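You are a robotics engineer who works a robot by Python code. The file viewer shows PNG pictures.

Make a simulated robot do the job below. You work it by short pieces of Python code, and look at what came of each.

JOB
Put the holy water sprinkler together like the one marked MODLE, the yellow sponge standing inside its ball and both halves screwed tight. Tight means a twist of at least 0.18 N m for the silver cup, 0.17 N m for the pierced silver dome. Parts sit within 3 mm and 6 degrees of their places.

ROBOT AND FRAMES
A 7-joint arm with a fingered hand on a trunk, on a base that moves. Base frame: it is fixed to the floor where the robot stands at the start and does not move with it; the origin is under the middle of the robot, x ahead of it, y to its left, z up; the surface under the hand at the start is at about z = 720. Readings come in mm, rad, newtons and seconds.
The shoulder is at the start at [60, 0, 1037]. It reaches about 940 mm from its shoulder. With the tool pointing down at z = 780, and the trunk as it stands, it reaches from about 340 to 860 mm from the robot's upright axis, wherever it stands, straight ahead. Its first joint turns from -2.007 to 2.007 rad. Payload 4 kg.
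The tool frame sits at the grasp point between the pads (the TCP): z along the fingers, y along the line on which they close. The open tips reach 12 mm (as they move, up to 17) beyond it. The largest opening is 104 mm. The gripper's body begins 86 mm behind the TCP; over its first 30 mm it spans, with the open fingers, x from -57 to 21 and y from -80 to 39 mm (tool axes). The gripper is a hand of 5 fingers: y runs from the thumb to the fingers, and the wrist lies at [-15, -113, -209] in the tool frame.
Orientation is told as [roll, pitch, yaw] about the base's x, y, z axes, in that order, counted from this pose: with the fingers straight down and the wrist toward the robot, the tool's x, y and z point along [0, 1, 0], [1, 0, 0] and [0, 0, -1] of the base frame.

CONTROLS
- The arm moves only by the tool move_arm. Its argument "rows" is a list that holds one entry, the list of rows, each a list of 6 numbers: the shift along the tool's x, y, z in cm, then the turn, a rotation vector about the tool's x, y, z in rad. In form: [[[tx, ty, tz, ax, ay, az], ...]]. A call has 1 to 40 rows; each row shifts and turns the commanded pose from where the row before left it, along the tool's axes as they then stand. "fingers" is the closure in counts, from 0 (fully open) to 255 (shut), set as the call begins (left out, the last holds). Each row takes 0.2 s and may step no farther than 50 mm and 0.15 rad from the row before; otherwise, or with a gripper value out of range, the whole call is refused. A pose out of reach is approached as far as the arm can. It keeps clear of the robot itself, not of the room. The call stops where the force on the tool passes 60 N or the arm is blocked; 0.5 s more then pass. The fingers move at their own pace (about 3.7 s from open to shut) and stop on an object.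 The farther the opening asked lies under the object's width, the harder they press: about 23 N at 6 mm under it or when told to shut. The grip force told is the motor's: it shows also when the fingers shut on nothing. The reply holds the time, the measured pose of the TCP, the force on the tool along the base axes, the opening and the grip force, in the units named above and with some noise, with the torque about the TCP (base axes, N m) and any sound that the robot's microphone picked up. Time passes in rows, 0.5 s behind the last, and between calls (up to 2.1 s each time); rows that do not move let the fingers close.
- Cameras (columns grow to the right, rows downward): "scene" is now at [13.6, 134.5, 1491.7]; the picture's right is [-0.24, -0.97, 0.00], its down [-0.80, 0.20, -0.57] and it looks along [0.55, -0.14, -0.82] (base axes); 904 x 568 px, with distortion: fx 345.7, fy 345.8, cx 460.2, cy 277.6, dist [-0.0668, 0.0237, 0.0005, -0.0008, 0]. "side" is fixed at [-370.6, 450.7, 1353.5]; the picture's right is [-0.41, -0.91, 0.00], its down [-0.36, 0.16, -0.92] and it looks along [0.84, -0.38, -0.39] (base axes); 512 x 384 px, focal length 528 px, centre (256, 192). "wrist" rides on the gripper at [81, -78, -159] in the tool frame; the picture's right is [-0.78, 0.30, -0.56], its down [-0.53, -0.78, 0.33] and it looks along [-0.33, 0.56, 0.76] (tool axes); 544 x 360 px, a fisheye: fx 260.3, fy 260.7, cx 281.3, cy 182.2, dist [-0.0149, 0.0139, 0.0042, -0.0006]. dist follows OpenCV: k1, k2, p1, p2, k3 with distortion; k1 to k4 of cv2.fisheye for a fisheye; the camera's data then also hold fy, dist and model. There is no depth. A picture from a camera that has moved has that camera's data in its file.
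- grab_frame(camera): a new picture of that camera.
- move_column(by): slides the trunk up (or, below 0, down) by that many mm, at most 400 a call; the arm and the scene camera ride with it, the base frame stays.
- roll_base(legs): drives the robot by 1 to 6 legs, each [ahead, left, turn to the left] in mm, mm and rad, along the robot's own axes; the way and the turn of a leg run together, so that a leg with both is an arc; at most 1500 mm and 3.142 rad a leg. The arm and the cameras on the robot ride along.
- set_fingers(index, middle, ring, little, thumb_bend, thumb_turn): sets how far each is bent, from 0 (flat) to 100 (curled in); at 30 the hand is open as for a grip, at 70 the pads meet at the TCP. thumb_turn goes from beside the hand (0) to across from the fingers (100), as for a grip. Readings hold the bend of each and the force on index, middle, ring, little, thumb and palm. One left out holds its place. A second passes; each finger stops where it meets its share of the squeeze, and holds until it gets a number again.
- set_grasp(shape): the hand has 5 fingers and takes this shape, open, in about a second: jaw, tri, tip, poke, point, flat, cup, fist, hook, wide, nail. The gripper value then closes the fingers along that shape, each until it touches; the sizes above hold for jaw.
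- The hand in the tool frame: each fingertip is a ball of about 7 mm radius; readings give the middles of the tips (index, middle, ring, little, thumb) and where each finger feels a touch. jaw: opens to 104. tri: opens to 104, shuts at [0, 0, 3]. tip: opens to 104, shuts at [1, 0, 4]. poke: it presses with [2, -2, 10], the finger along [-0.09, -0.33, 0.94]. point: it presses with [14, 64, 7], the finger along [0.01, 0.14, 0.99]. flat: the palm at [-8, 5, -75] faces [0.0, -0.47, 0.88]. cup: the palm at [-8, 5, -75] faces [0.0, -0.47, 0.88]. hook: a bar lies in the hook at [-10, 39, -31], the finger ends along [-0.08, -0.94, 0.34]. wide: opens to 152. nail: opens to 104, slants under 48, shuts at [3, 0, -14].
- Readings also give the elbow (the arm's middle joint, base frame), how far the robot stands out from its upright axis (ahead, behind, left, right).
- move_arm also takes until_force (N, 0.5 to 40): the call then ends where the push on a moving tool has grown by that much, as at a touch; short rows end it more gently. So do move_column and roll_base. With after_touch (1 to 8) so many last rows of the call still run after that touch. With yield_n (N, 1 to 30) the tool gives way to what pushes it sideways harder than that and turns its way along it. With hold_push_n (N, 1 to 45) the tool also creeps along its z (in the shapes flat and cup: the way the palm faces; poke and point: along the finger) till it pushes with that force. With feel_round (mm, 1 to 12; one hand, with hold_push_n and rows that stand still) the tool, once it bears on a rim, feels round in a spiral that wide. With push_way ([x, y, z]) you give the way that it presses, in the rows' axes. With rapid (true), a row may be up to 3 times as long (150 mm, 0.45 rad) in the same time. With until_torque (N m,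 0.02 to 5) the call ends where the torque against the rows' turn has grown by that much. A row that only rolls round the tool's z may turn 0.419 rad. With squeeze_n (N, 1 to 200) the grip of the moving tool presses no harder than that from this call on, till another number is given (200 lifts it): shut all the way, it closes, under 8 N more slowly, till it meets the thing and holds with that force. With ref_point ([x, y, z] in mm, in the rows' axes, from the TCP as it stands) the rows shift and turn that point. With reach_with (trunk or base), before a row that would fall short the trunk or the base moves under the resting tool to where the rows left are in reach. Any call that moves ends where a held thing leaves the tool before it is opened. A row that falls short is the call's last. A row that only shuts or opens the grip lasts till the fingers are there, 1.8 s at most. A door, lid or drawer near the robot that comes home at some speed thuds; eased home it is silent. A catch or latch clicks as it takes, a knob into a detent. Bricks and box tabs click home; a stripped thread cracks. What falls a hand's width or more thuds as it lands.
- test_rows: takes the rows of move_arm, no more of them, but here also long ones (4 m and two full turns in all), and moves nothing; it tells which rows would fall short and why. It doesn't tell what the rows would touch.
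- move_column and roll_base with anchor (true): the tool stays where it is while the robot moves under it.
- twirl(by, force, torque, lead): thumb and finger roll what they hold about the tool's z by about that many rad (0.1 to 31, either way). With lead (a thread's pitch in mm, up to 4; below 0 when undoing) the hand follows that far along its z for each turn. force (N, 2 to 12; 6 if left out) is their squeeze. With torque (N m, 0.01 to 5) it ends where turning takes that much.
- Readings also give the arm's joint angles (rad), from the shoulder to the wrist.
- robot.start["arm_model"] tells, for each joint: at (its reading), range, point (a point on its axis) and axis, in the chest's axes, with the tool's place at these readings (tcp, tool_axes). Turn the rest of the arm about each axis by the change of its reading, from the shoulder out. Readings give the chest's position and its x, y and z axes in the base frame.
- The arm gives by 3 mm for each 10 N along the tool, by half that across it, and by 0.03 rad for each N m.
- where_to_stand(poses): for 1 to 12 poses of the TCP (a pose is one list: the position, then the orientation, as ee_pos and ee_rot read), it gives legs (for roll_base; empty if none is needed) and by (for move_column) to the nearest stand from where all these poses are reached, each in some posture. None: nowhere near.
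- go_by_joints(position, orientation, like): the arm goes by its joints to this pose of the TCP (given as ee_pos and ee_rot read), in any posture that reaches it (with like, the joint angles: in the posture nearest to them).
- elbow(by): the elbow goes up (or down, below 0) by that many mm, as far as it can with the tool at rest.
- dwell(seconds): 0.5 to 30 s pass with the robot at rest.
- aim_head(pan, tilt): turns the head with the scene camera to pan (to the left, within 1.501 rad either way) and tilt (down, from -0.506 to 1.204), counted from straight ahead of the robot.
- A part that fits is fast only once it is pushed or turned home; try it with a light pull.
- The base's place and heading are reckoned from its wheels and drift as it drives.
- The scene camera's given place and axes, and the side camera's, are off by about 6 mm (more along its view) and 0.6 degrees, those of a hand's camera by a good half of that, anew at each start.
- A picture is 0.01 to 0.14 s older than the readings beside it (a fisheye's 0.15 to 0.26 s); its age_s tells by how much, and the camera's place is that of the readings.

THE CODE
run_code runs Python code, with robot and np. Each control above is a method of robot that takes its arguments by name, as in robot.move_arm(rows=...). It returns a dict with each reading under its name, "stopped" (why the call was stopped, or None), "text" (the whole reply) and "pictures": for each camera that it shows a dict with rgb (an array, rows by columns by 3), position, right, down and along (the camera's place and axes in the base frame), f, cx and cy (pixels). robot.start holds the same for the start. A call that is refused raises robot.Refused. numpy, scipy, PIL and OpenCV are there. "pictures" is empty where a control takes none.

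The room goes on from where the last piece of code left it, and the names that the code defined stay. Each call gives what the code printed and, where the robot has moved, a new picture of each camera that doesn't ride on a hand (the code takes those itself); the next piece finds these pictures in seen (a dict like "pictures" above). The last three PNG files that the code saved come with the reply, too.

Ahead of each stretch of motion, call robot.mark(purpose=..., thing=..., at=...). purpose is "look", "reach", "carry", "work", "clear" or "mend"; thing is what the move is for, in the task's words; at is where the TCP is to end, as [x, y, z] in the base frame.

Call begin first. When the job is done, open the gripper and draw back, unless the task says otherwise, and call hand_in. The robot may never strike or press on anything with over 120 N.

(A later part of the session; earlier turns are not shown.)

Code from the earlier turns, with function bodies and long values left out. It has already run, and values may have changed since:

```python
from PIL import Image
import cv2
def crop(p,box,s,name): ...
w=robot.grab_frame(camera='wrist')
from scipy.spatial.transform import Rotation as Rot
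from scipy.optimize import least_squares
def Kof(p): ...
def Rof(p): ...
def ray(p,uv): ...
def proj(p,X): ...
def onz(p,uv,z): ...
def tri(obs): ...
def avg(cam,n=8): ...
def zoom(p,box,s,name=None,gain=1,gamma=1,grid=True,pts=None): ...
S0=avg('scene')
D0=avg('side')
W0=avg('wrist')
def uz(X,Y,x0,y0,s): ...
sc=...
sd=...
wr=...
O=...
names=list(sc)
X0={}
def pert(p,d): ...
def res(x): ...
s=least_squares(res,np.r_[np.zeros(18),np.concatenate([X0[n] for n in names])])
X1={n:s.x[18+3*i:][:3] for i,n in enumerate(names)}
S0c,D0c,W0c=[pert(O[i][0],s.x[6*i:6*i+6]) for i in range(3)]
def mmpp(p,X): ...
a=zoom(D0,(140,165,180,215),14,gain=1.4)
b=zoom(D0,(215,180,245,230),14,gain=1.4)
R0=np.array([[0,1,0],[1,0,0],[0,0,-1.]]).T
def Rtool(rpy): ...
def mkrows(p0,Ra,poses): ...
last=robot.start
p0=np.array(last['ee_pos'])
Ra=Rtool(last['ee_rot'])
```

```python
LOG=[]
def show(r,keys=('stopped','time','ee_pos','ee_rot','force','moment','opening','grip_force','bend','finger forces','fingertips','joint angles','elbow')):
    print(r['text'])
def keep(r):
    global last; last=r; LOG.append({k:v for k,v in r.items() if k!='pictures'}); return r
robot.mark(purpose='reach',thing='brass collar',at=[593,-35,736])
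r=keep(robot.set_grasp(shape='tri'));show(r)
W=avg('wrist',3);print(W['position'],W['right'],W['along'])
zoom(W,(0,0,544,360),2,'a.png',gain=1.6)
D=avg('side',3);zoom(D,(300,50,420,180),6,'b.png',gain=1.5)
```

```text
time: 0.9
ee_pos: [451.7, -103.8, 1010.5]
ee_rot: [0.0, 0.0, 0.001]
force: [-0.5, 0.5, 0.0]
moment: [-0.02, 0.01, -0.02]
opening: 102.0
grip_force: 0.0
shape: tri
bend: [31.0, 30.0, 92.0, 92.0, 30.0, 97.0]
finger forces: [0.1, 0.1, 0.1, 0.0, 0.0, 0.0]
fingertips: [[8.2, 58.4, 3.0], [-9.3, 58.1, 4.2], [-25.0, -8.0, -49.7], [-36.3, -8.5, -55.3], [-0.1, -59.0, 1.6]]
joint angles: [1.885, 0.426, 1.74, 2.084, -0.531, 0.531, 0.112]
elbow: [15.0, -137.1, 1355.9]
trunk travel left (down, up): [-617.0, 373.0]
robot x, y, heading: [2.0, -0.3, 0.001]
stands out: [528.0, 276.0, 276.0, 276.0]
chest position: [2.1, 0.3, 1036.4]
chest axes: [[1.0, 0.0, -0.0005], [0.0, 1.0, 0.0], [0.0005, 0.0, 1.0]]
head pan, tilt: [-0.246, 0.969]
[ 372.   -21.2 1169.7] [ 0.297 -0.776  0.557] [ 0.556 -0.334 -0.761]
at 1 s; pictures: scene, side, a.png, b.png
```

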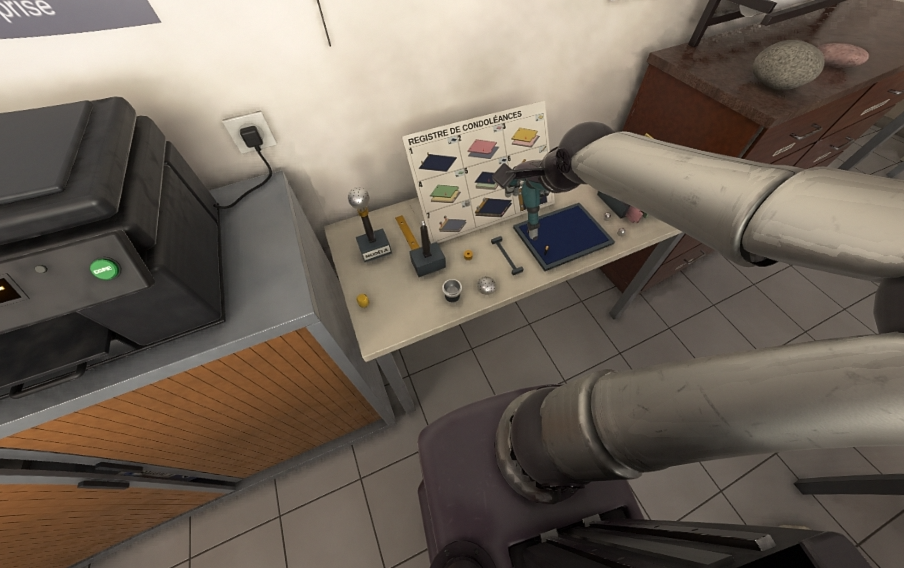

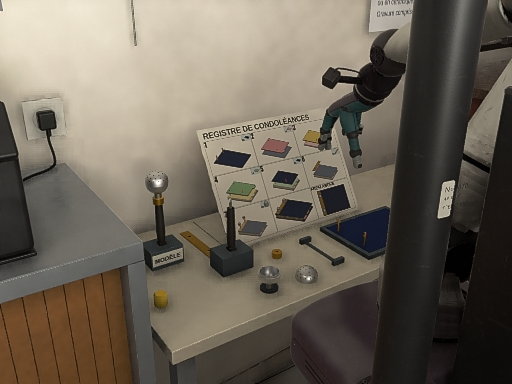

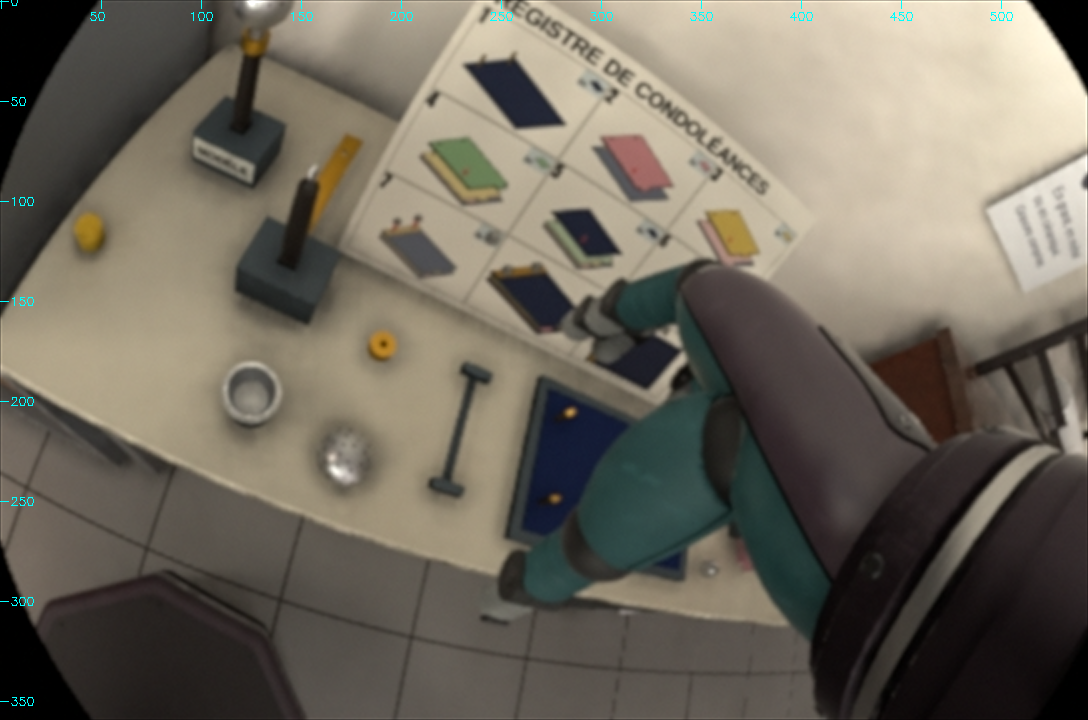

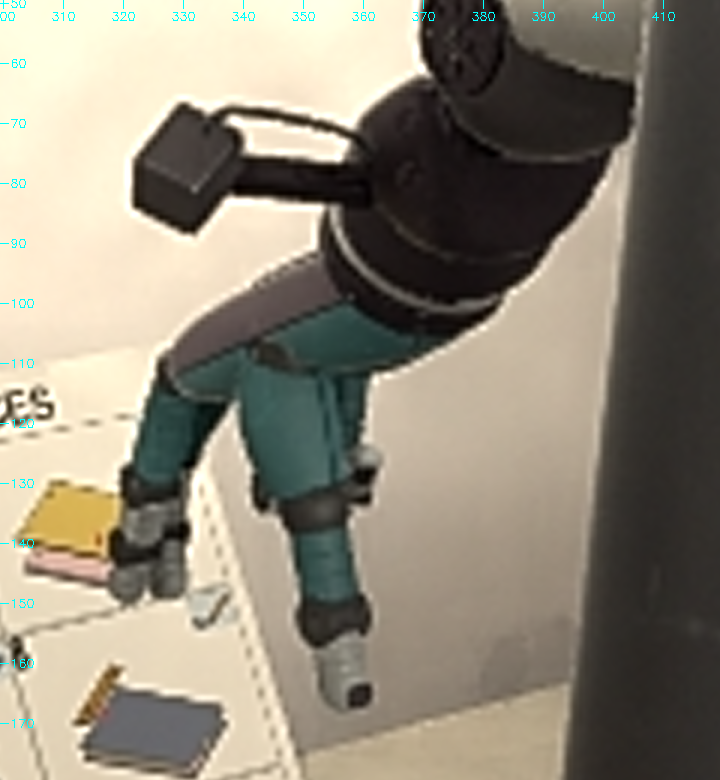

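```python
from scipy.spatial.transform import Slerp
def cur(): return np.array(last['ee_pos'],float),Rtool(last['ee_rot'])
def path(pts,rpy,step=35,astep=0.13,blend=40,nmin=2,start=None):
    p0,Ra=cur() if start is None else start
    Rb=Rtool(rpy) if np.shape(rpy)==(3,) else rpy
    P=[p0]+[np.array(q,float) for q in pts]
    C=[P[0]]
    for i in range(1,len(P)-1):
        a,b=P[i-1]-P[i],P[i+1]-P[i];la,lb=np.linalg.norm(a),np.linalg.norm(b)
        A=P[i]+a/la*min(blend,la/2);B=P[i]+b/lb*min(blend,lb/2)
        for t in np.linspace(0,1,12): C.append((1-t)**2*A+2*t*(1-t)*P[i]+t*t*B)
    C.append(P[-1]);C=np.array(C);L=np.r_[0,np.cumsum(np.linalg.norm(np.diff(C,axis=0),axis=1))]
    ang=Rot.from_matrix(Ra.T@Rb).magnitude()
    n=max(nmin,int(np.ceil(max(L[-1]/step,ang/astep)))+2)
    v=np.ones(n)
    if n>=5: v[[0,-1]]=.33;v[[1,-2]]=.7
    elif n>=3: v[[0,-1]]=.5
    u=np.minimum(np.cumsum(v)/v.sum(),1)
    sl=Slerp([0,1],Rot.from_matrix([Ra,Rb]))
    poses=[(np.array([np.interp(t*L[-1],L,C[:,k]) for k in range(3)]),sl(t).as_matrix()) for t in u]
    return mkrows(p0,Ra,poses)
def go(pts,rpy,step=35,astep=.13,blend=40,pr=True,**kw):
    r=keep(robot.move_arm(rows=[path(pts,rpy,step,astep,blend)],**kw))
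    if pr: show(r)
    return r
def wshot(n=6):
    W=avg('wrist',n);W['ee']=cur();W['tips']=np.array(last['fingertips'])
    p,R=W['ee'];print('cam in tool',R.T@(W['position']-p),R.T@W['along'],R.T@W['right']);return W
W0['ee']=(np.array(robot.start['ee_pos']),Rtool(robot.start['ee_rot']))
go([[590,-37,850],[593,-35,772]],[0,0,1.0],fingers=130,blend=60)
W1=wshot();zoom(W1,(0,0,544,360),2.5,'a.png',gain=1.6,pts=proj(W1,[X1[n] for n in names]))
```

```text
time: 4.2
ee_pos: [591.7, -36.2, 772.9]
ee_rot: [0.003, 0.0, 0.996]
force: [-0.2, -0.2, -1.6]
moment: [0.03, 0.01, 0.0]
opening: 50.1
grip_force: 0.1
shape: tri
bend: [51.0, 51.0, 95.0, 96.0, 52.0, 100.0]
finger forces: [0.0, 0.0, 0.0, 0.0, 0.1, 0.0]
fingertips: [[8.3, 32.4, 4.0], [-9.4, 32.8, 4.5], [-25.1, -6.7, -54.9], [-36.6, -8.3, -62.0], [0.3, -33.3, 3.3]]
joint angles: [0.99, 1.377, 1.203, 1.532, -0.859, 0.702, -0.826]
elbow: [246.6, -284.8, 1105.2]
joints allow a turn about the tool's z of: [4.363, -2.443]
trunk travel left (down, up): [-617.0, 373.0]
robot x, y, heading: [2.0, -0.3, 0.001]
stands out: [657.0, 276.0, 276.0, 367.0]
chest position: [2.1, 0.2, 1035.9]
chest axes: [[1.0, 0.0, -0.0016], [0.0, 1.0, 0.0004], [0.0016, -0.0004, 1.0]]
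head pan, tilt: [-0.246, 0.969]
cam in tool [  82.588  -78.328 -158.753] [-0.335  0.555  0.762] [-0.774  0.298 -0.558]
at 4 s; pictures: scene, side, a.png
```

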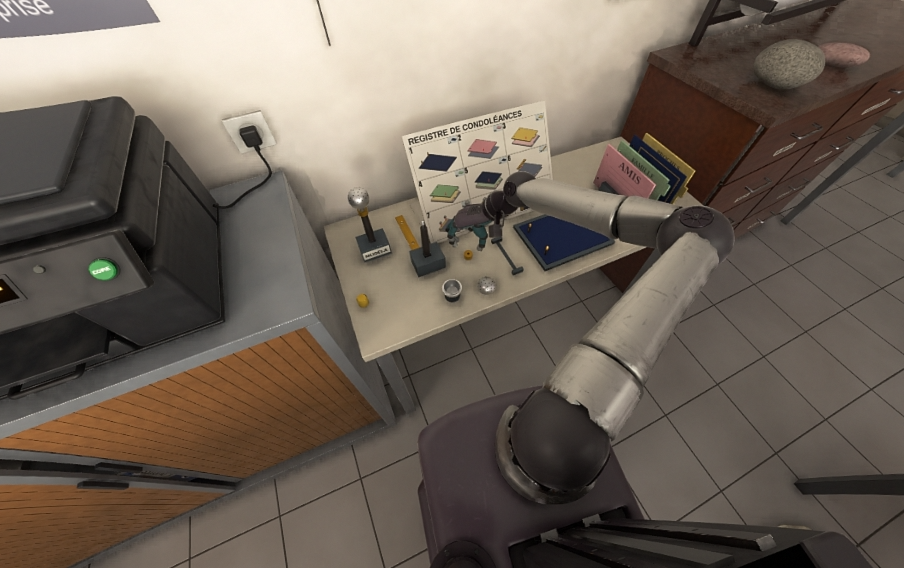

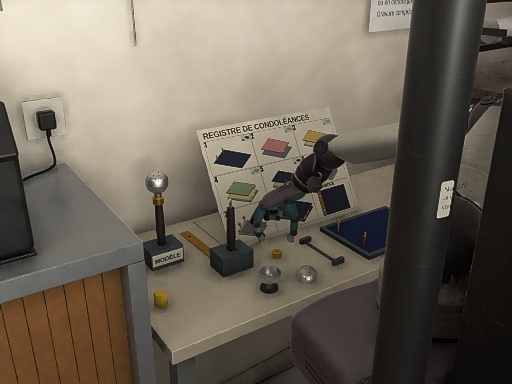

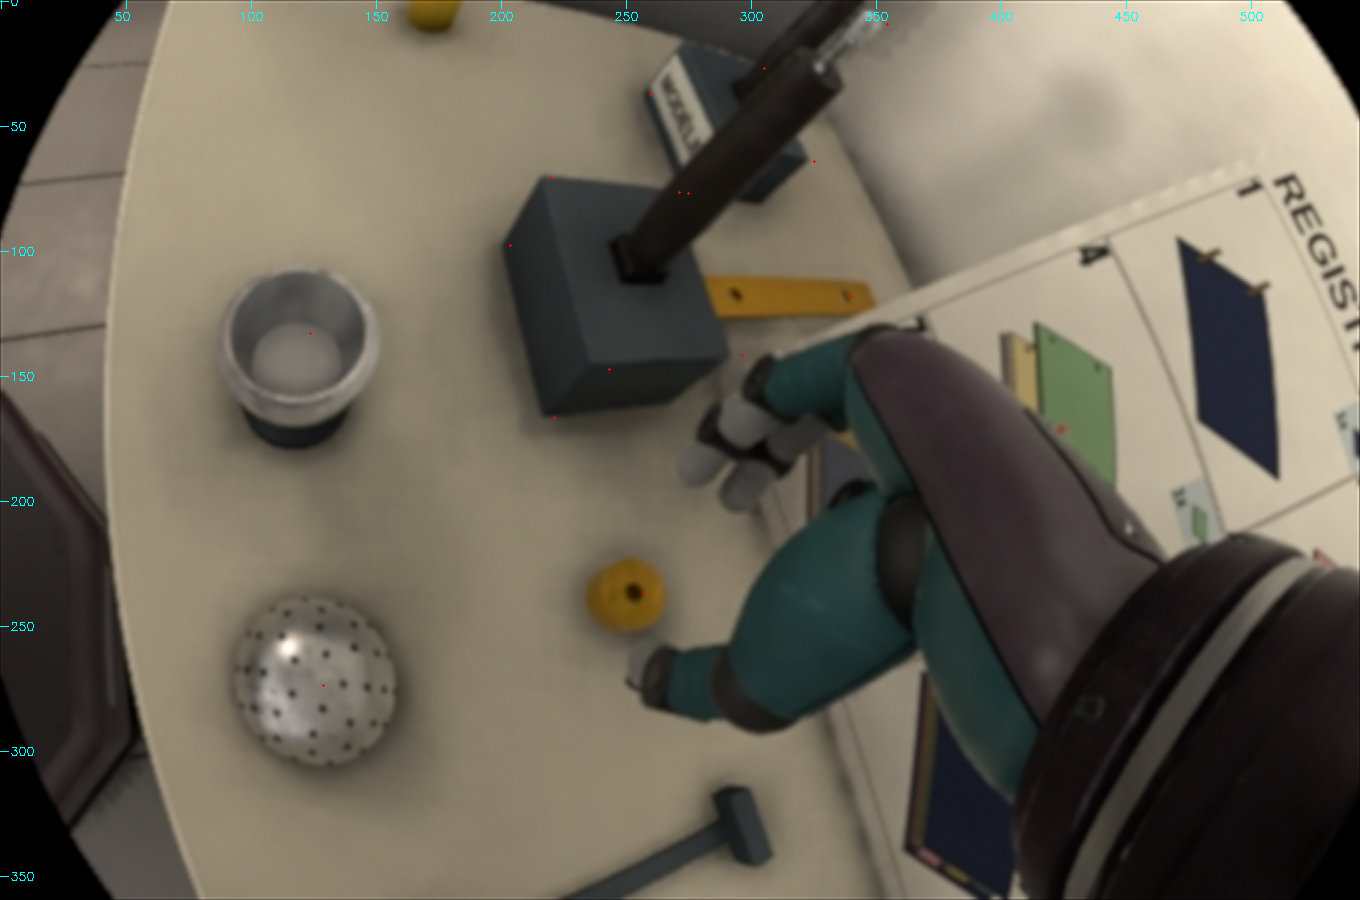

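```python
def tipsw(W): p,R=W['ee']; return p+W['tips']@R.T
zoom(W1,(190,0,370,180),6,'a.png',gain=2.0,gamma=.8)
zoom(W1,(220,160,320,290),8,'b.png',gain=2.0,pts=proj(W1,tipsw(W1)[[0,1,4]]))
zoom(W1,(75,95,175,315),6,'c.png',gain=1.7)
```

```text
at 4 s; pictures: a.png, b.png, c.png
```

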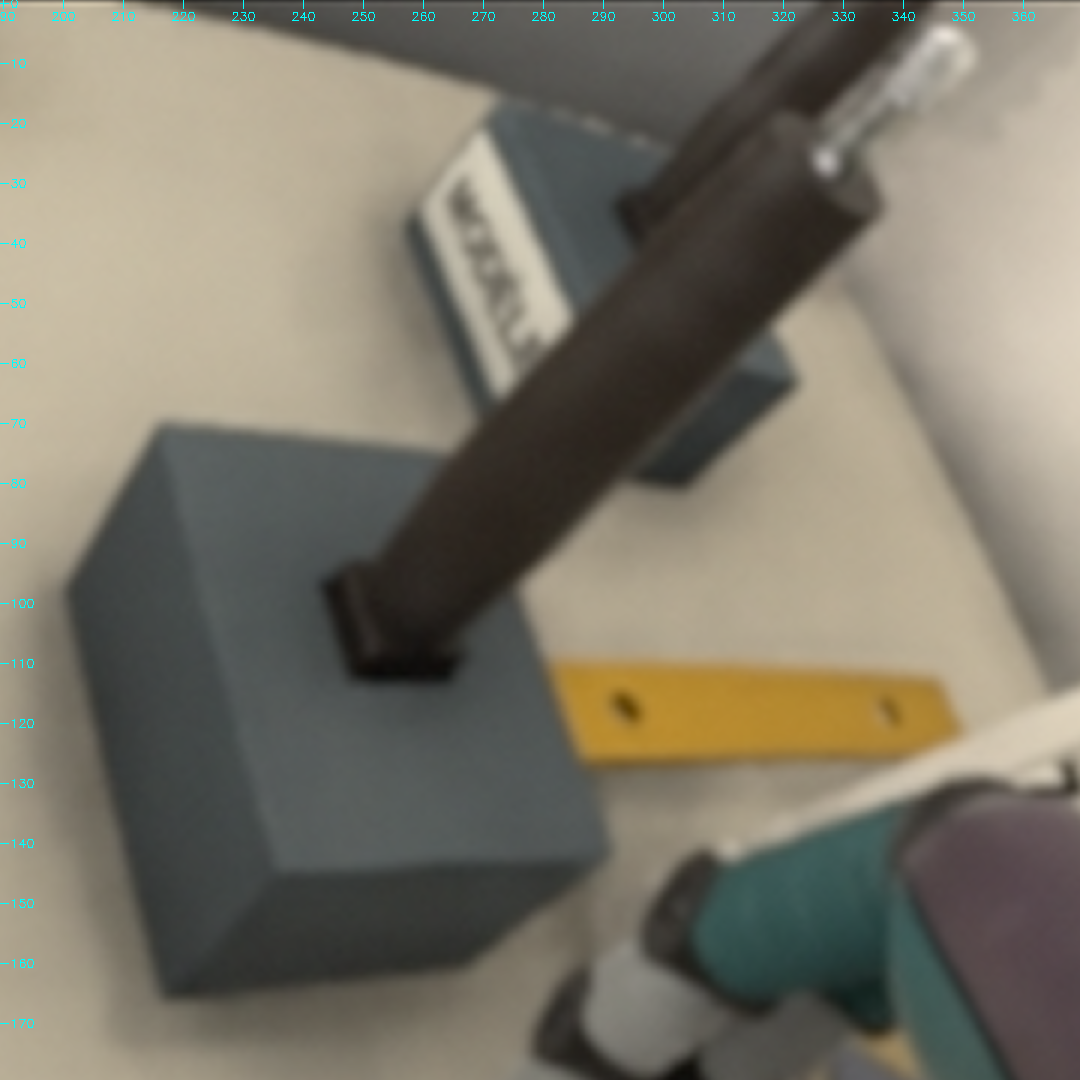

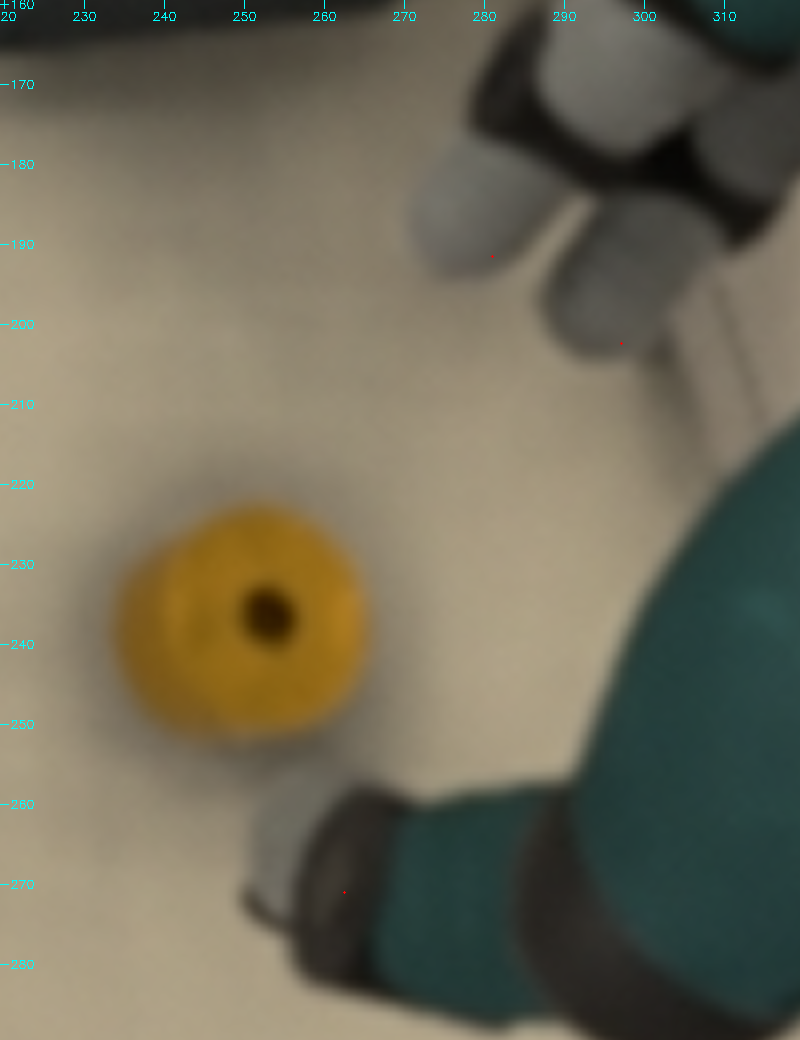

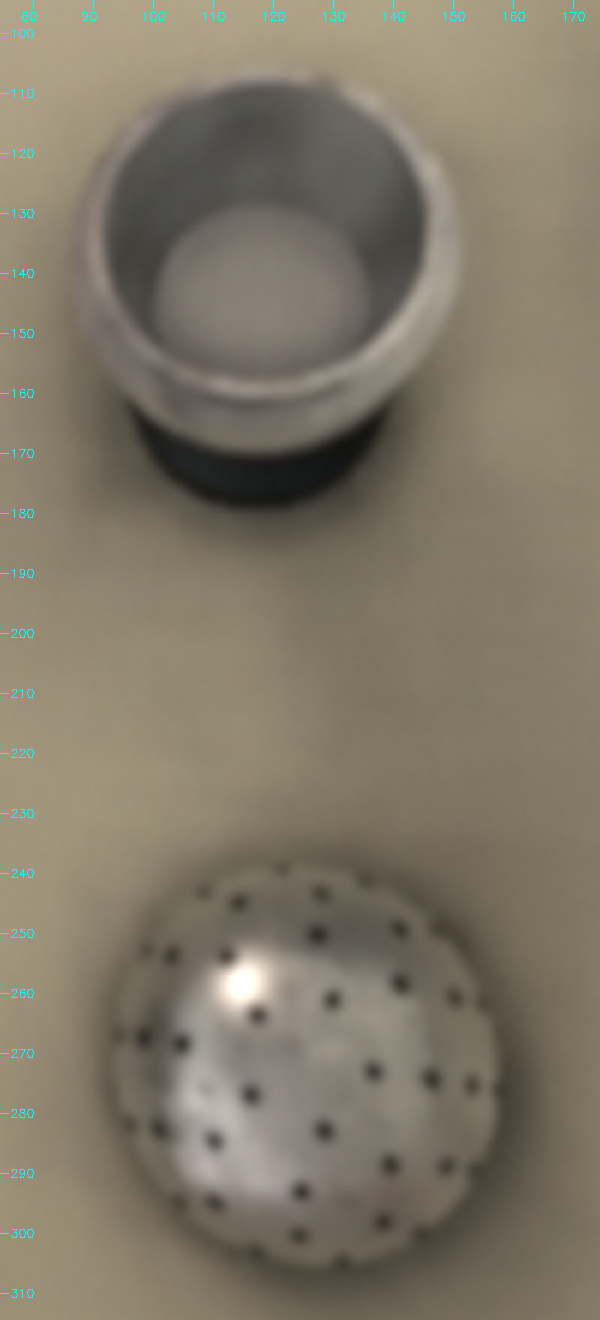

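```python
CT=W0['ee'][1].T@(W0['position']-W0['ee'][0]); CR=W0['ee'][1].T@Rof(W0)
def eeof(W):
    R=Rof(W)@CR.T; return W['position']-R@CT,R
def rpyof(R): return Rot.from_matrix(R@R0.T).as_euler('xyz')
print(eeof(W1)[0],rpyof(eeof(W1)[1]))
W1['ee']=eeof(W1)
o1={k:uz(*v,190,0,6) for k,v in dict(stud=(953,45),tfl=(162,420),bfl=(64,594),tfr=(278,871),bfr=(163,999),tbr=(612,855),mtbr=(800,380),mbfl=(402,230),rh=(889,712)).items()}
o1['collar']=uz(269,615,220,160,8);o1['cup']=uz(266,232,75,95,6)
VS=[('s',S0,O[0][1]),('d',D0,O[1][1]),('w',W0,O[2][1]),('w',W1,o1)]
TIPO=[(W1,W1['tips'][0],uz(466,221,220,160,8)),(W1,W1['tips'][1],uz(597,306,220,160,8))]
def wc(W,m=None,e=np.zeros(6)):
    m=MNT if m is None else m
    R=W['ee'][1]; return pert(W,np.r_[R@m[:3],R@m[3:]]+e)
def BA():
    global MNT,X1,S0c,D0c,DS,DD
    nm=[n for n in X1 if n!='dome']; nv=len(VS); o=18+6*nv
    def res(x,pr=False):
        r=list(x[:3]/4)+list(x[3:6]/.006)+list(x[6:9]/4)+list(x[9:12]/.006)+list(x[12:15]/2.2)+list(x[15:18]/.004)
        X={n:x[o+3*i:][:3] for i,n in enumerate(nm)}
        for i,(t,p,ob) in enumerate(VS):
            e=x[18+6*i:][:6]; r+=list(e[:3]/.3)+list(e[3:]/.001)
            q=pert(p,x[:6]) if t=='s' else pert(p,x[6:12]) if t=='d' else wc(p,x[12:18],e)
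            ns=[n for n in ob if n in X]
            d=proj(q,[X[n] for n in ns]).reshape(-1,2)-np.array([ob[n] for n in ns]); r+=list(d.ravel()/.4)
            if pr: print(t,dict(zip(ns,d.round(1).tolist())))
        for W,t,uv in TIPO:
            d=proj(wc(W,x[12:18]),W['ee'][0]+W['ee'][1]@t)-uv; r+=list(d/.7)
            if pr: print('tip',d)
        zs=[X[n][2] for n in ['bfl','bfr','mbfl','mbfr']]; r+=list((zs-np.mean(zs))/.3)
        zs=[X[n][2] for n in ['tfl','tfr','tbl','tbr','mtbr']]; r+=list((zs-np.mean(zs))/.3)
        r+=list((X['tfl']-X['bfl'])[:2]/.3)+list((X['tfr']-X['bfr'])[:2]/.3)
        return np.array(r)
    s=least_squares(res,np.r_[np.zeros(o),np.concatenate([X1[n] for n in nm])],loss='soft_l1',f_scale=2,x_scale='jac')
    res(s.x,True);DS,DD,MNT=s.x[:6],s.x[6:12],s.x[12:18];print(s.cost,DS,DD,MNT)
    S0c,D0c=pert(S0,DS),pert(D0,DD)
    for i,n in enumerate(nm): X1[n]=s.x[o+3*i:][:3];print(n,X1[n])
BA()
```

```text
[592.48  -35.356 772.48 ] [0.001 0.002 0.997]
s {'stud': [0.0, 0.5], 'collar': [0.0, -0.0], 'cup': [0.0, -0.2], 'tfl': [-0.6, -0.2], 'bfl': [0.2, 0.0], 'tfr': [-0.2, -0.2], 'bfr': [0.1, 0.3], 'tbl': [0.0, 0.2], 'tbr': [-0.0, -0.0], 'mtbl': [0.0, 0.0], 'mtbr': [-0.0, -0.2], 'mbfl': [0.4, -0.2], 'mbfr': [-0.0, 0.2], 'rh': [0.0, -0.0], 'sponge': [-0.1, -0.3], 'ball': [0.1, 0.1]}
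d {'stud': [0.1, -0.2], 'collar': [-0.1, -0.1], 'cup': [0.0, 0.1], 'tfl': [-0.0, 0.1], 'bfl': [-0.2, 0.0], 'tfr': [0.0, 0.1], 'bfr': [-0.0, 0.2], 'tbl': [0.1, -0.2], 'tbr': [0.0, -0.3], 'mtbr': [0.1, -0.0], 'mbfl': [-0.1, 0.0], 'mbfr': [0.1, -0.1], 'rh': [-0.2, -0.1], 'sponge': [0.4, 0.3], 'ball': [-0.1, -0.1]}
w {'stud': [0.0, -0.2], 'collar': [0.1, -0.3], 'cup': [0.0, 0.0], 'tfl': [-0.0, -0.5], 'bfl': [0.3, 0.2], 'tfr': [-1.1, 0.3], 'bfr': [-0.1, 0.1], 'tbl': [-0.0, -0.1], 'tbr': [0.2, 0.8], 'mtbl': [0.0, -0.0], 'mtbr': [-0.1, -0.4], 'mbfl': [-0.0, 0.5], 'mbfr': [0.0, -0.1], 'rh': [0.3, 0.3], 'sponge': [-0.1, -0.2]}
w {'stud': [0.0, 0.0], 'tfl': [-0.3, 0.6], 'bfl': [-0.1, -0.3], 'tfr': [0.5, 0.1], 'bfr': [-0.1, 0.2], 'tbr': [0.2, -0.4], 'mtbr': [-0.3, 0.2], 'mbfl': [0.3, -0.5], 'rh': [-0.1, -0.1], 'collar': [-0.2, 0.1], 'cup': [-0.0, -0.0]}
tip [ 0.137 -0.059]
tip [-0.08   0.176]
25.689658348973268 [ 3.936 -0.784 -5.465 -0.    -0.001 -0.01 ] [-5.163  0.203 -2.301 -0.001  0.004  0.004] [-3.069 -2.437 -2.274  0.001  0.001  0.001]
stud [591.83   75.104 891.462]
collar [590.569 -38.22  737.131]
cup [477.876  34.985 764.186]
tfl [556.521 107.695 769.035]
bfl [556.568 107.667 723.821]
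tfr [569.738  31.126 768.804]
bfr [569.879  31.184 724.012]
tbl [614.067 117.879 768.818]
tbr [627.785  41.251 768.705]
mtbl [701.668 254.143 767.549]
mtbr [714.34  177.32  768.877]
mbfl [645.044 244.745 723.762]
mbfr [657.806 167.144 723.847]
rh [764.227 120.971 727.235]
sponge [511.694 259.117 749.78 ]
ball [681.563 211.414 920.416]
at 4 s; pictures: none, as the robot has not moved
```

```python
def circ(c,r,n=48,R=np.eye(3)):
    t=np.linspace(0,2*np.pi,n,endpoint=False); return np.array(c)+np.c_[r*np.cos(t),r*np.sin(t),0*t]@R.T
W1c=wc(W1)
c=X1['collar'];cu=X1['cup'];st=X1['stud']
def zon(p,uv,xy):
    d=ray(p,uv);t=((np.array(xy[:2])-p['position'][:2])@d[:2])/(d[:2]@d[:2]);return p['position']+t*d
print('handle top',zon(W1c,uz(829,163,190,0,6),st),zon(D0c,(230.1,207.3),st))
print('stand centre',(X1['tfl']+X1['tfr']+X1['tbl']+X1['tbr'])/4)
G=np.vstack([circ(c,11.7),circ(c,3.2,16),circ([c[0],c[1],723.9],11.7),circ(cu,20.5),circ(cu-[0,0,5],24),circ(st,3,16),circ([st[0],st[1],872],8,24)])
a=zoom(W1,(225,215,275,260),12,gain=2,pts=proj(W1c,G));b=zoom(W1,(310,0,360,45),12,gain=1.8,pts=proj(W1c,G))
Image.fromarray(np.hstack([a,b])).save('a.png')
zoom(W1,(80,100,160,185),10,'b.png',gain=2,pts=proj(W1c,G))
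zoom(D0,(252,242,324,298),14,'c.png',gain=1.4,pts=proj(D0c,G))
```

```text
handle top [591.83   75.103 870.686] [591.894  75.27  870.759]
stand centre [592.028  74.488 768.841]
at 4 s; pictures: a.png, b.png, c.png
```

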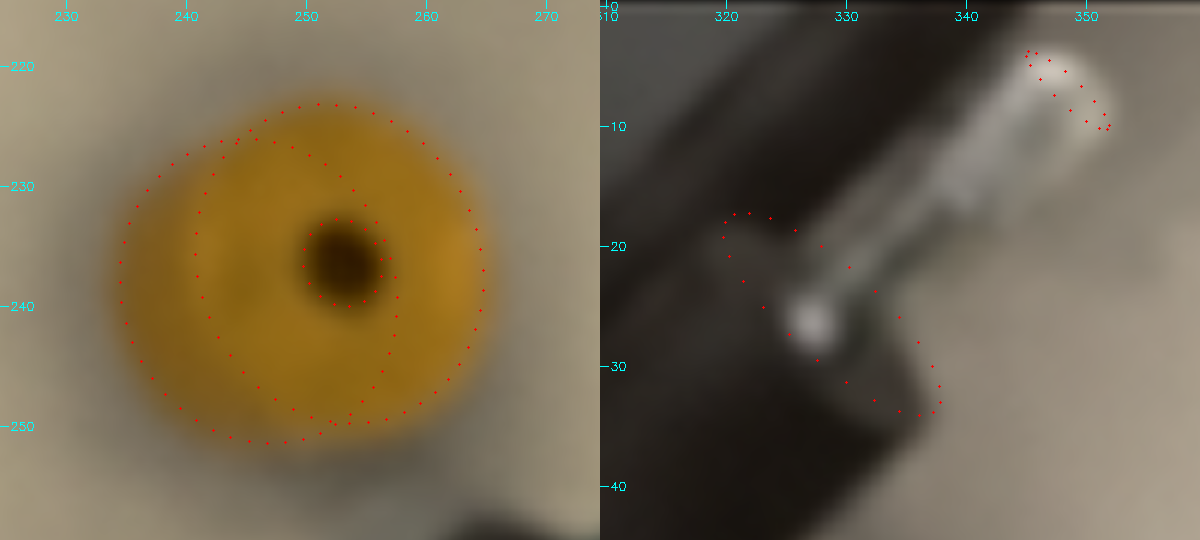

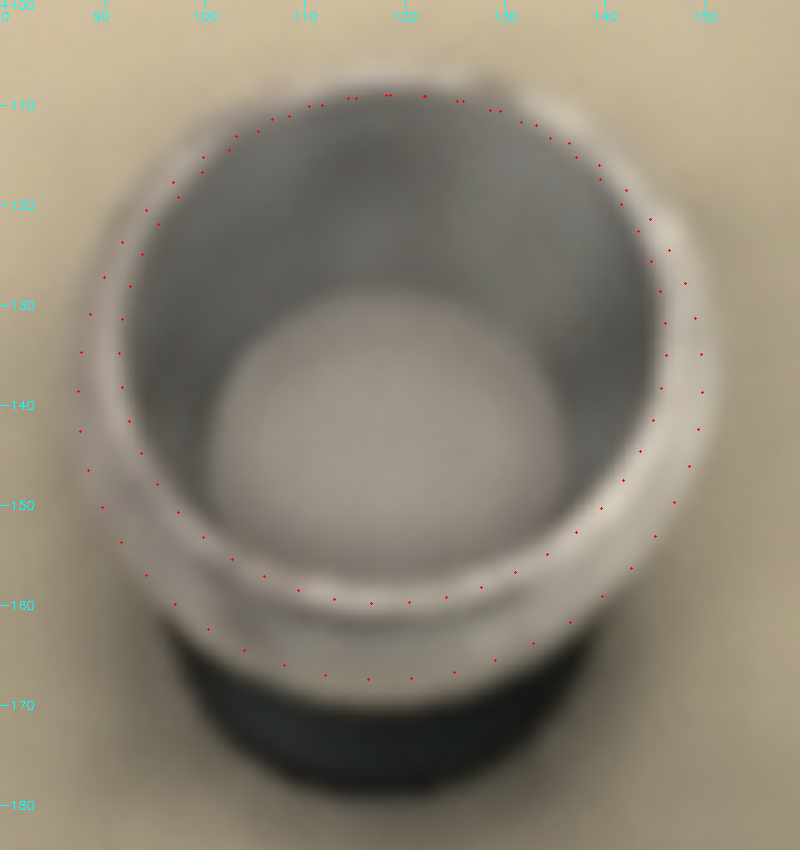

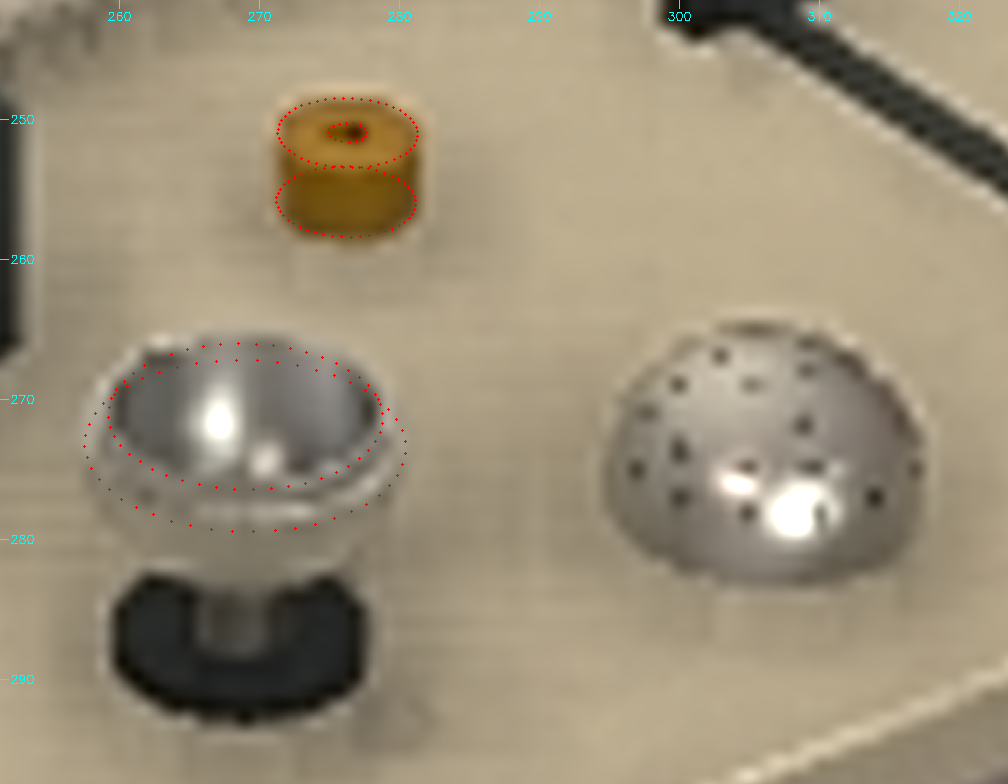

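```python
def sync():
    W=robot.grab_frame(camera='wrist')['pictures']['wrist'];p,R=eeof(W)
    last['ee_pos']=p.tolist();last['ee_rot']=rpyof(R).tolist();return p,rpyof(R)
def wshot(n=6):
    robot.grab_frame(camera='wrist')
    W=avg('wrist',n);W['ee']=eeof(W);W['tips']=np.array(last['fingertips']);print('ee now',*sync());return W
def still(n,**kw):
    r=keep(robot.move_arm(rows=[[[0.]*6]*n],**kw));show(r);return r
print(sync())
Rg=Rtool([0,0,1.0]);tg=np.array([590.6,-38.3,736.0])-Rg@[-.5,.75,0];print(tg)
robot.mark(purpose='reach',thing='brass collar',at=tg.round(1).tolist())
go([tg+[0,0,15],tg],[0,0,1.0],step=6,blend=8,until_force=4)
W2=wshot();zoom(W2,(220,160,320,290),8,'b.png',gain=2.0,pts=proj(wc(W2),np.vstack([tipsw(W2)[[0,1,4]],G])))
```

```text
(array([592.48 , -35.356, 772.48 ]), array([0.001, 0.002, 0.997]))
[589.774 -38.661 736.   ]
time: 6.5
ee_pos: [588.7, -39.3, 737.5]
ee_rot: [0.003, 0.0, 0.996]
force: [0.3, 0.4, 0.0]
moment: [0.04, -0.01, -0.04]
opening: 50.1
grip_force: 0.0
shape: tri
bend: [51.0, 51.0, 95.0, 96.0, 52.0, 100.0]
finger forces: [0.0, 0.1, 0.1, 0.1, 0.0, 0.1]
fingertips: [[8.3, 32.4, 4.0], [-9.4, 32.8, 4.5], [-25.1, -6.7, -54.9], [-36.6, -8.3, -62.0], [0.3, -33.3, 3.3]]
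joint angles: [0.988, 1.443, 1.168, 1.522, -0.902, 0.665, -0.845]
elbow: [251.9, -289.3, 1082.1]
joints allow a turn about the tool's z of: [4.363, -2.443]
trunk travel left (down, up): [-617.0, 373.0]
robot x, y, heading: [2.0, -0.3, 0.001]
stands out: [654.0, 276.0, 276.0, 369.0]
chest position: [2.1, 0.2, 1035.7]
chest axes: [[1.0, 0.0, -0.0016], [0.0, 1.0, 0.0005], [0.0016, -0.0005, 1.0]]
head pan, tilt: [-0.246, 0.969]
ee now [589.757 -36.404 736.071] [ 0.004 -0.001  0.997]
at 7 s; pictures: scene, side, b.png
```

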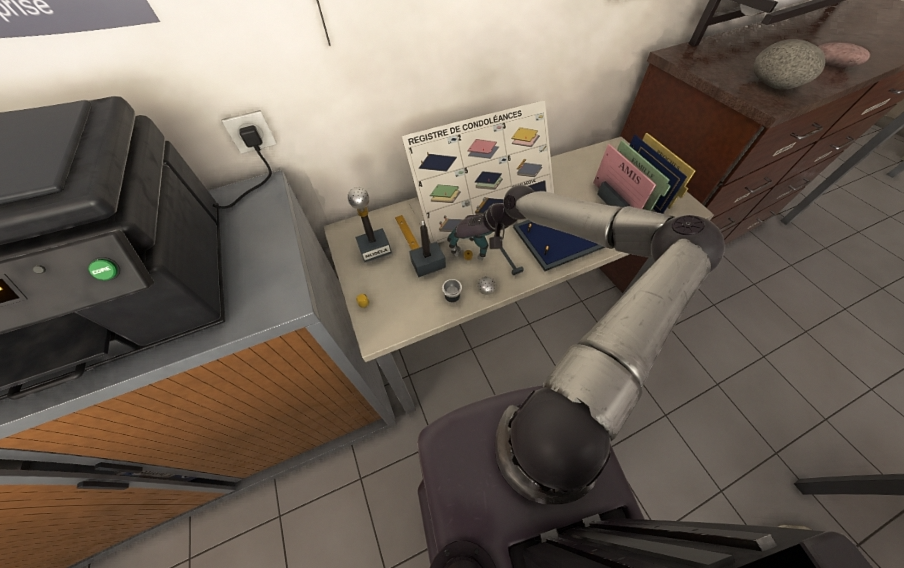

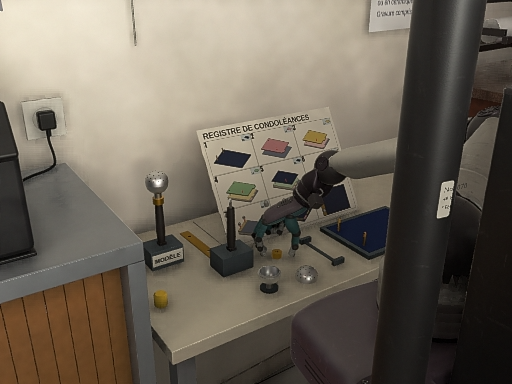

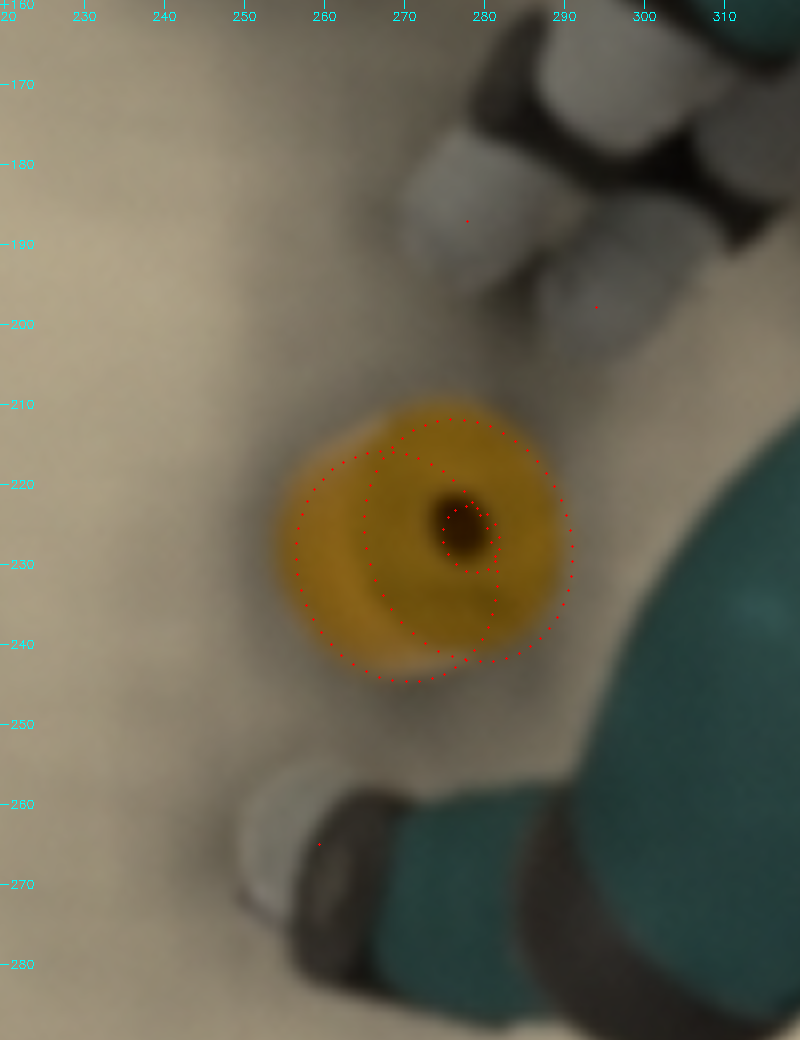

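```python
def camtool(m=None):
    m=MNT if m is None else m
    q=dict(W0);q['position']=CT.copy();q['right'],q['down'],q['along']=CR.T;return pert(q,m)
T=camtool()
for z in [-2,-1,0,1]: print(onz(T,uz(460,526,220,160,8),z))
W2b=avg('wrist',2);print(W2b['position'],W2['position'])
# track features W1->W2 and solve pose
def gray(W): return np.clip(255*(W['rgbf'].mean(2)*1.8/255)**.8,0,255).astype(np.uint8)
def camfrom(p,R,m=None):
    T=camtool(m);q=dict(T);q['position']=p+R@T['position'];q['right'],q['down'],q['along']=(R@Rof(T)).T;return q
rd1=(np.array([591.7,-36.2,772.9]),Rtool([.003,0,.996]));rd2=(np.array([588.7,-39.3,737.5]),Rtool([.003,0,.996]))
ns=['tfl','bfl','tfr','bfr','tbr','mbfl','rh','collar','cup']
a=np.array([o1[n] for n in ns],np.float32);b0=proj(wc(W2),[X1[n] for n in ns]).astype(np.float32)
b,stt,err=cv2.calcOpticalFlowPyrLK(gray(W1),gray(W2),a,b0.copy(),winSize=(13,13),maxLevel=1,flags=cv2.OPTFLOW_USE_INITIAL_FLOW)
XX=[X1[n] for n in ns]
print(np.c_[b-a-(proj(wc(W2),XX)-proj(wc(W1),XX)),b-a-(proj(camfrom(*rd2),XX)-proj(camfrom(*rd1),XX))])
zoom(W2,(0,0,544,360),2.5,'a.png',gain=1.8,pts=b)
```

```text
[ 0.406 -0.986 -2.   ]
[-0.09  -0.477 -1.   ]
[-0.586  0.031  0.   ]
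[-1.082  0.539  1.   ]
[477.6 -58.9 895.5] [477.6 -58.9 895.5]
[[ -1.063   0.863  -0.912   1.762]
 [ -0.338   0.48   -0.316   1.688]
 [ -1.781   0.096  -1.111   1.817]
 [ -0.915  -1.068  -0.524   0.818]
 [ -2.815  -0.34   -1.813   1.107]
 [  0.285  -0.067   0.378   0.648]
 [ -1.929  -0.272  -1.27    0.669]
 [ 65.233 -77.708  66.227 -75.127]
 [ -4.467  -0.111  -5.393   1.81 ]]
at 7 s; pictures: a.png
```

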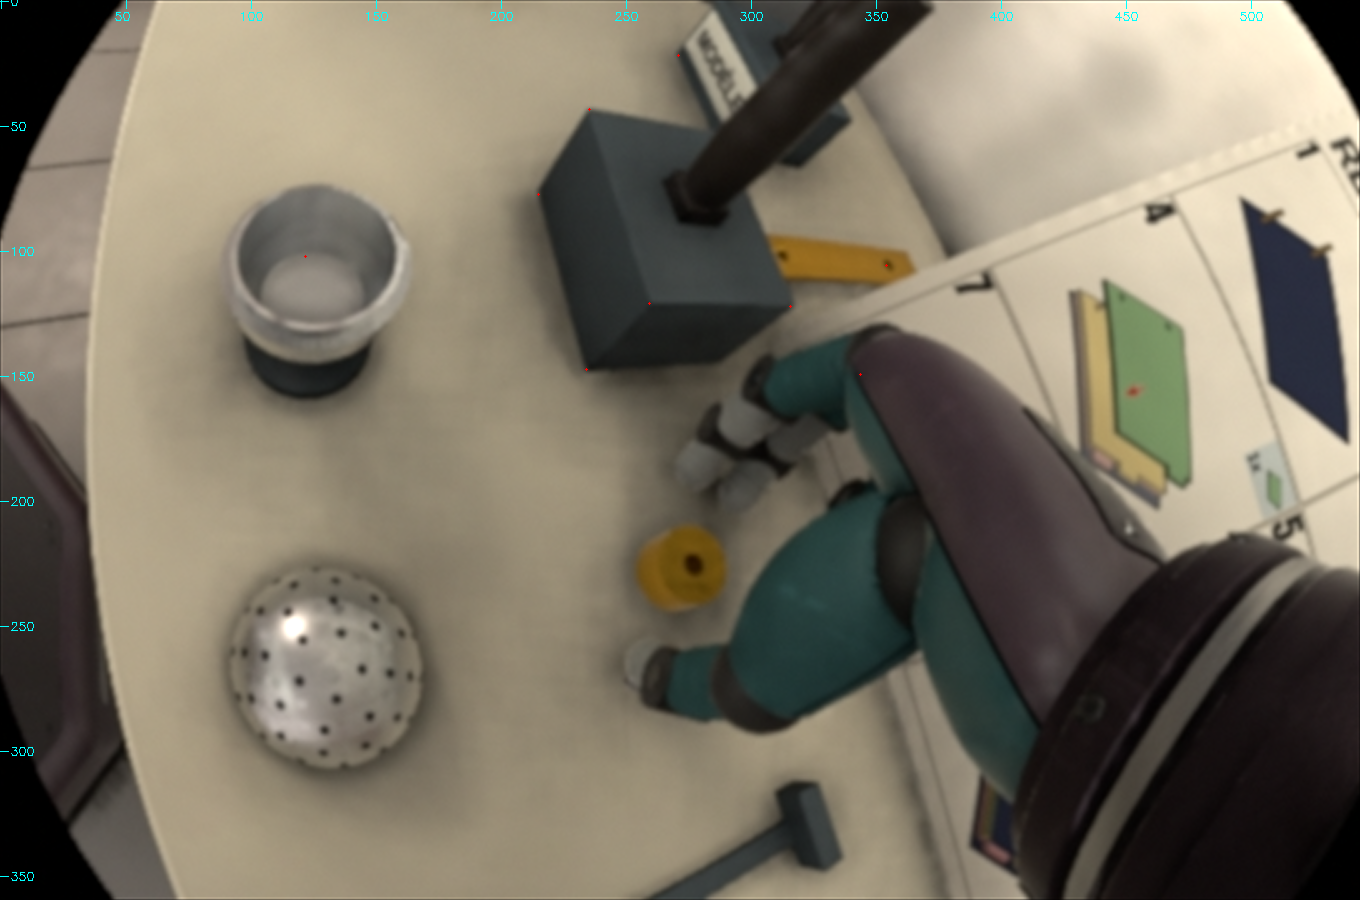

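```python
def wshot(n=6):
    W=avg('wrist',n);W['ee']=eeof(W);W['rd']=cur();W['tips']=np.array(last['fingertips']);print('ee by cam',W['ee'][0],rpyof(W['ee'][1]));return W
W1['rd']=rd1;W2['rd']=rd2;W0['rd']=W0['ee']
still(3,fingers=255,squeeze_n=14)
W3=wshot();zoom(W3,(220,160,320,290),8,'b.png',gain=2.0,pts=proj(T,W3['tips'][[0,1,4]]))
D=avg('side',6);zoom(D,(252,222,310,270),14,'c.png',gain=1.4,pts=proj(D0c,G))
```

```text
time: 9.2
ee_pos: [588.5, -39.3, 737.4]
ee_rot: [0.003, 0.0, 0.996]
force: [-0.9, 0.2, -0.2]
mean force: [-0.14, -0.06, 0.27]
moment: [0.01, -0.02, 0.03]
opening: 14.7
grip_force: 9.7
shape: tri
bend: [66.0, 63.0, 100.0, 100.0, 64.0, 100.0]
finger forces: [5.5, 4.7, 0.0, 0.0, 9.3, 0.0]
fingertips: [[8.4, 12.0, 4.7], [-9.2, 15.7, 3.9], [-25.2, -7.0, -62.5], [-37.1, -6.9, -68.9], [-0.3, -16.0, 2.8]]
touch: [[6.5, 8.4, 4.0], [-7.4, 11.3, 2.8], -, -, [-1.1, -10.3, 3.6]]
joint angles: [0.99, 1.443, 1.168, 1.522, -0.902, 0.663, -0.845]
elbow: [251.9, -289.3, 1082.1]
joints allow a turn about the tool's z of: [4.363, -2.443]
trunk travel left (down, up): [-617.0, 373.0]
robot x, y, heading: [2.0, -0.3, 0.001]
stands out: [654.0, 276.0, 276.0, 369.0]
chest position: [2.1, 0.2, 1035.7]
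chest axes: [[1.0, 0.0, -0.0017], [0.0, 1.0, 0.0005], [0.0017, -0.0005, 1.0]]
head pan, tilt: [-0.246, 0.969]
ee by cam [589.633 -36.374 735.958] [ 0.004 -0.001  0.997]
at 9 s; pictures: scene, side, b.png, c.png
```

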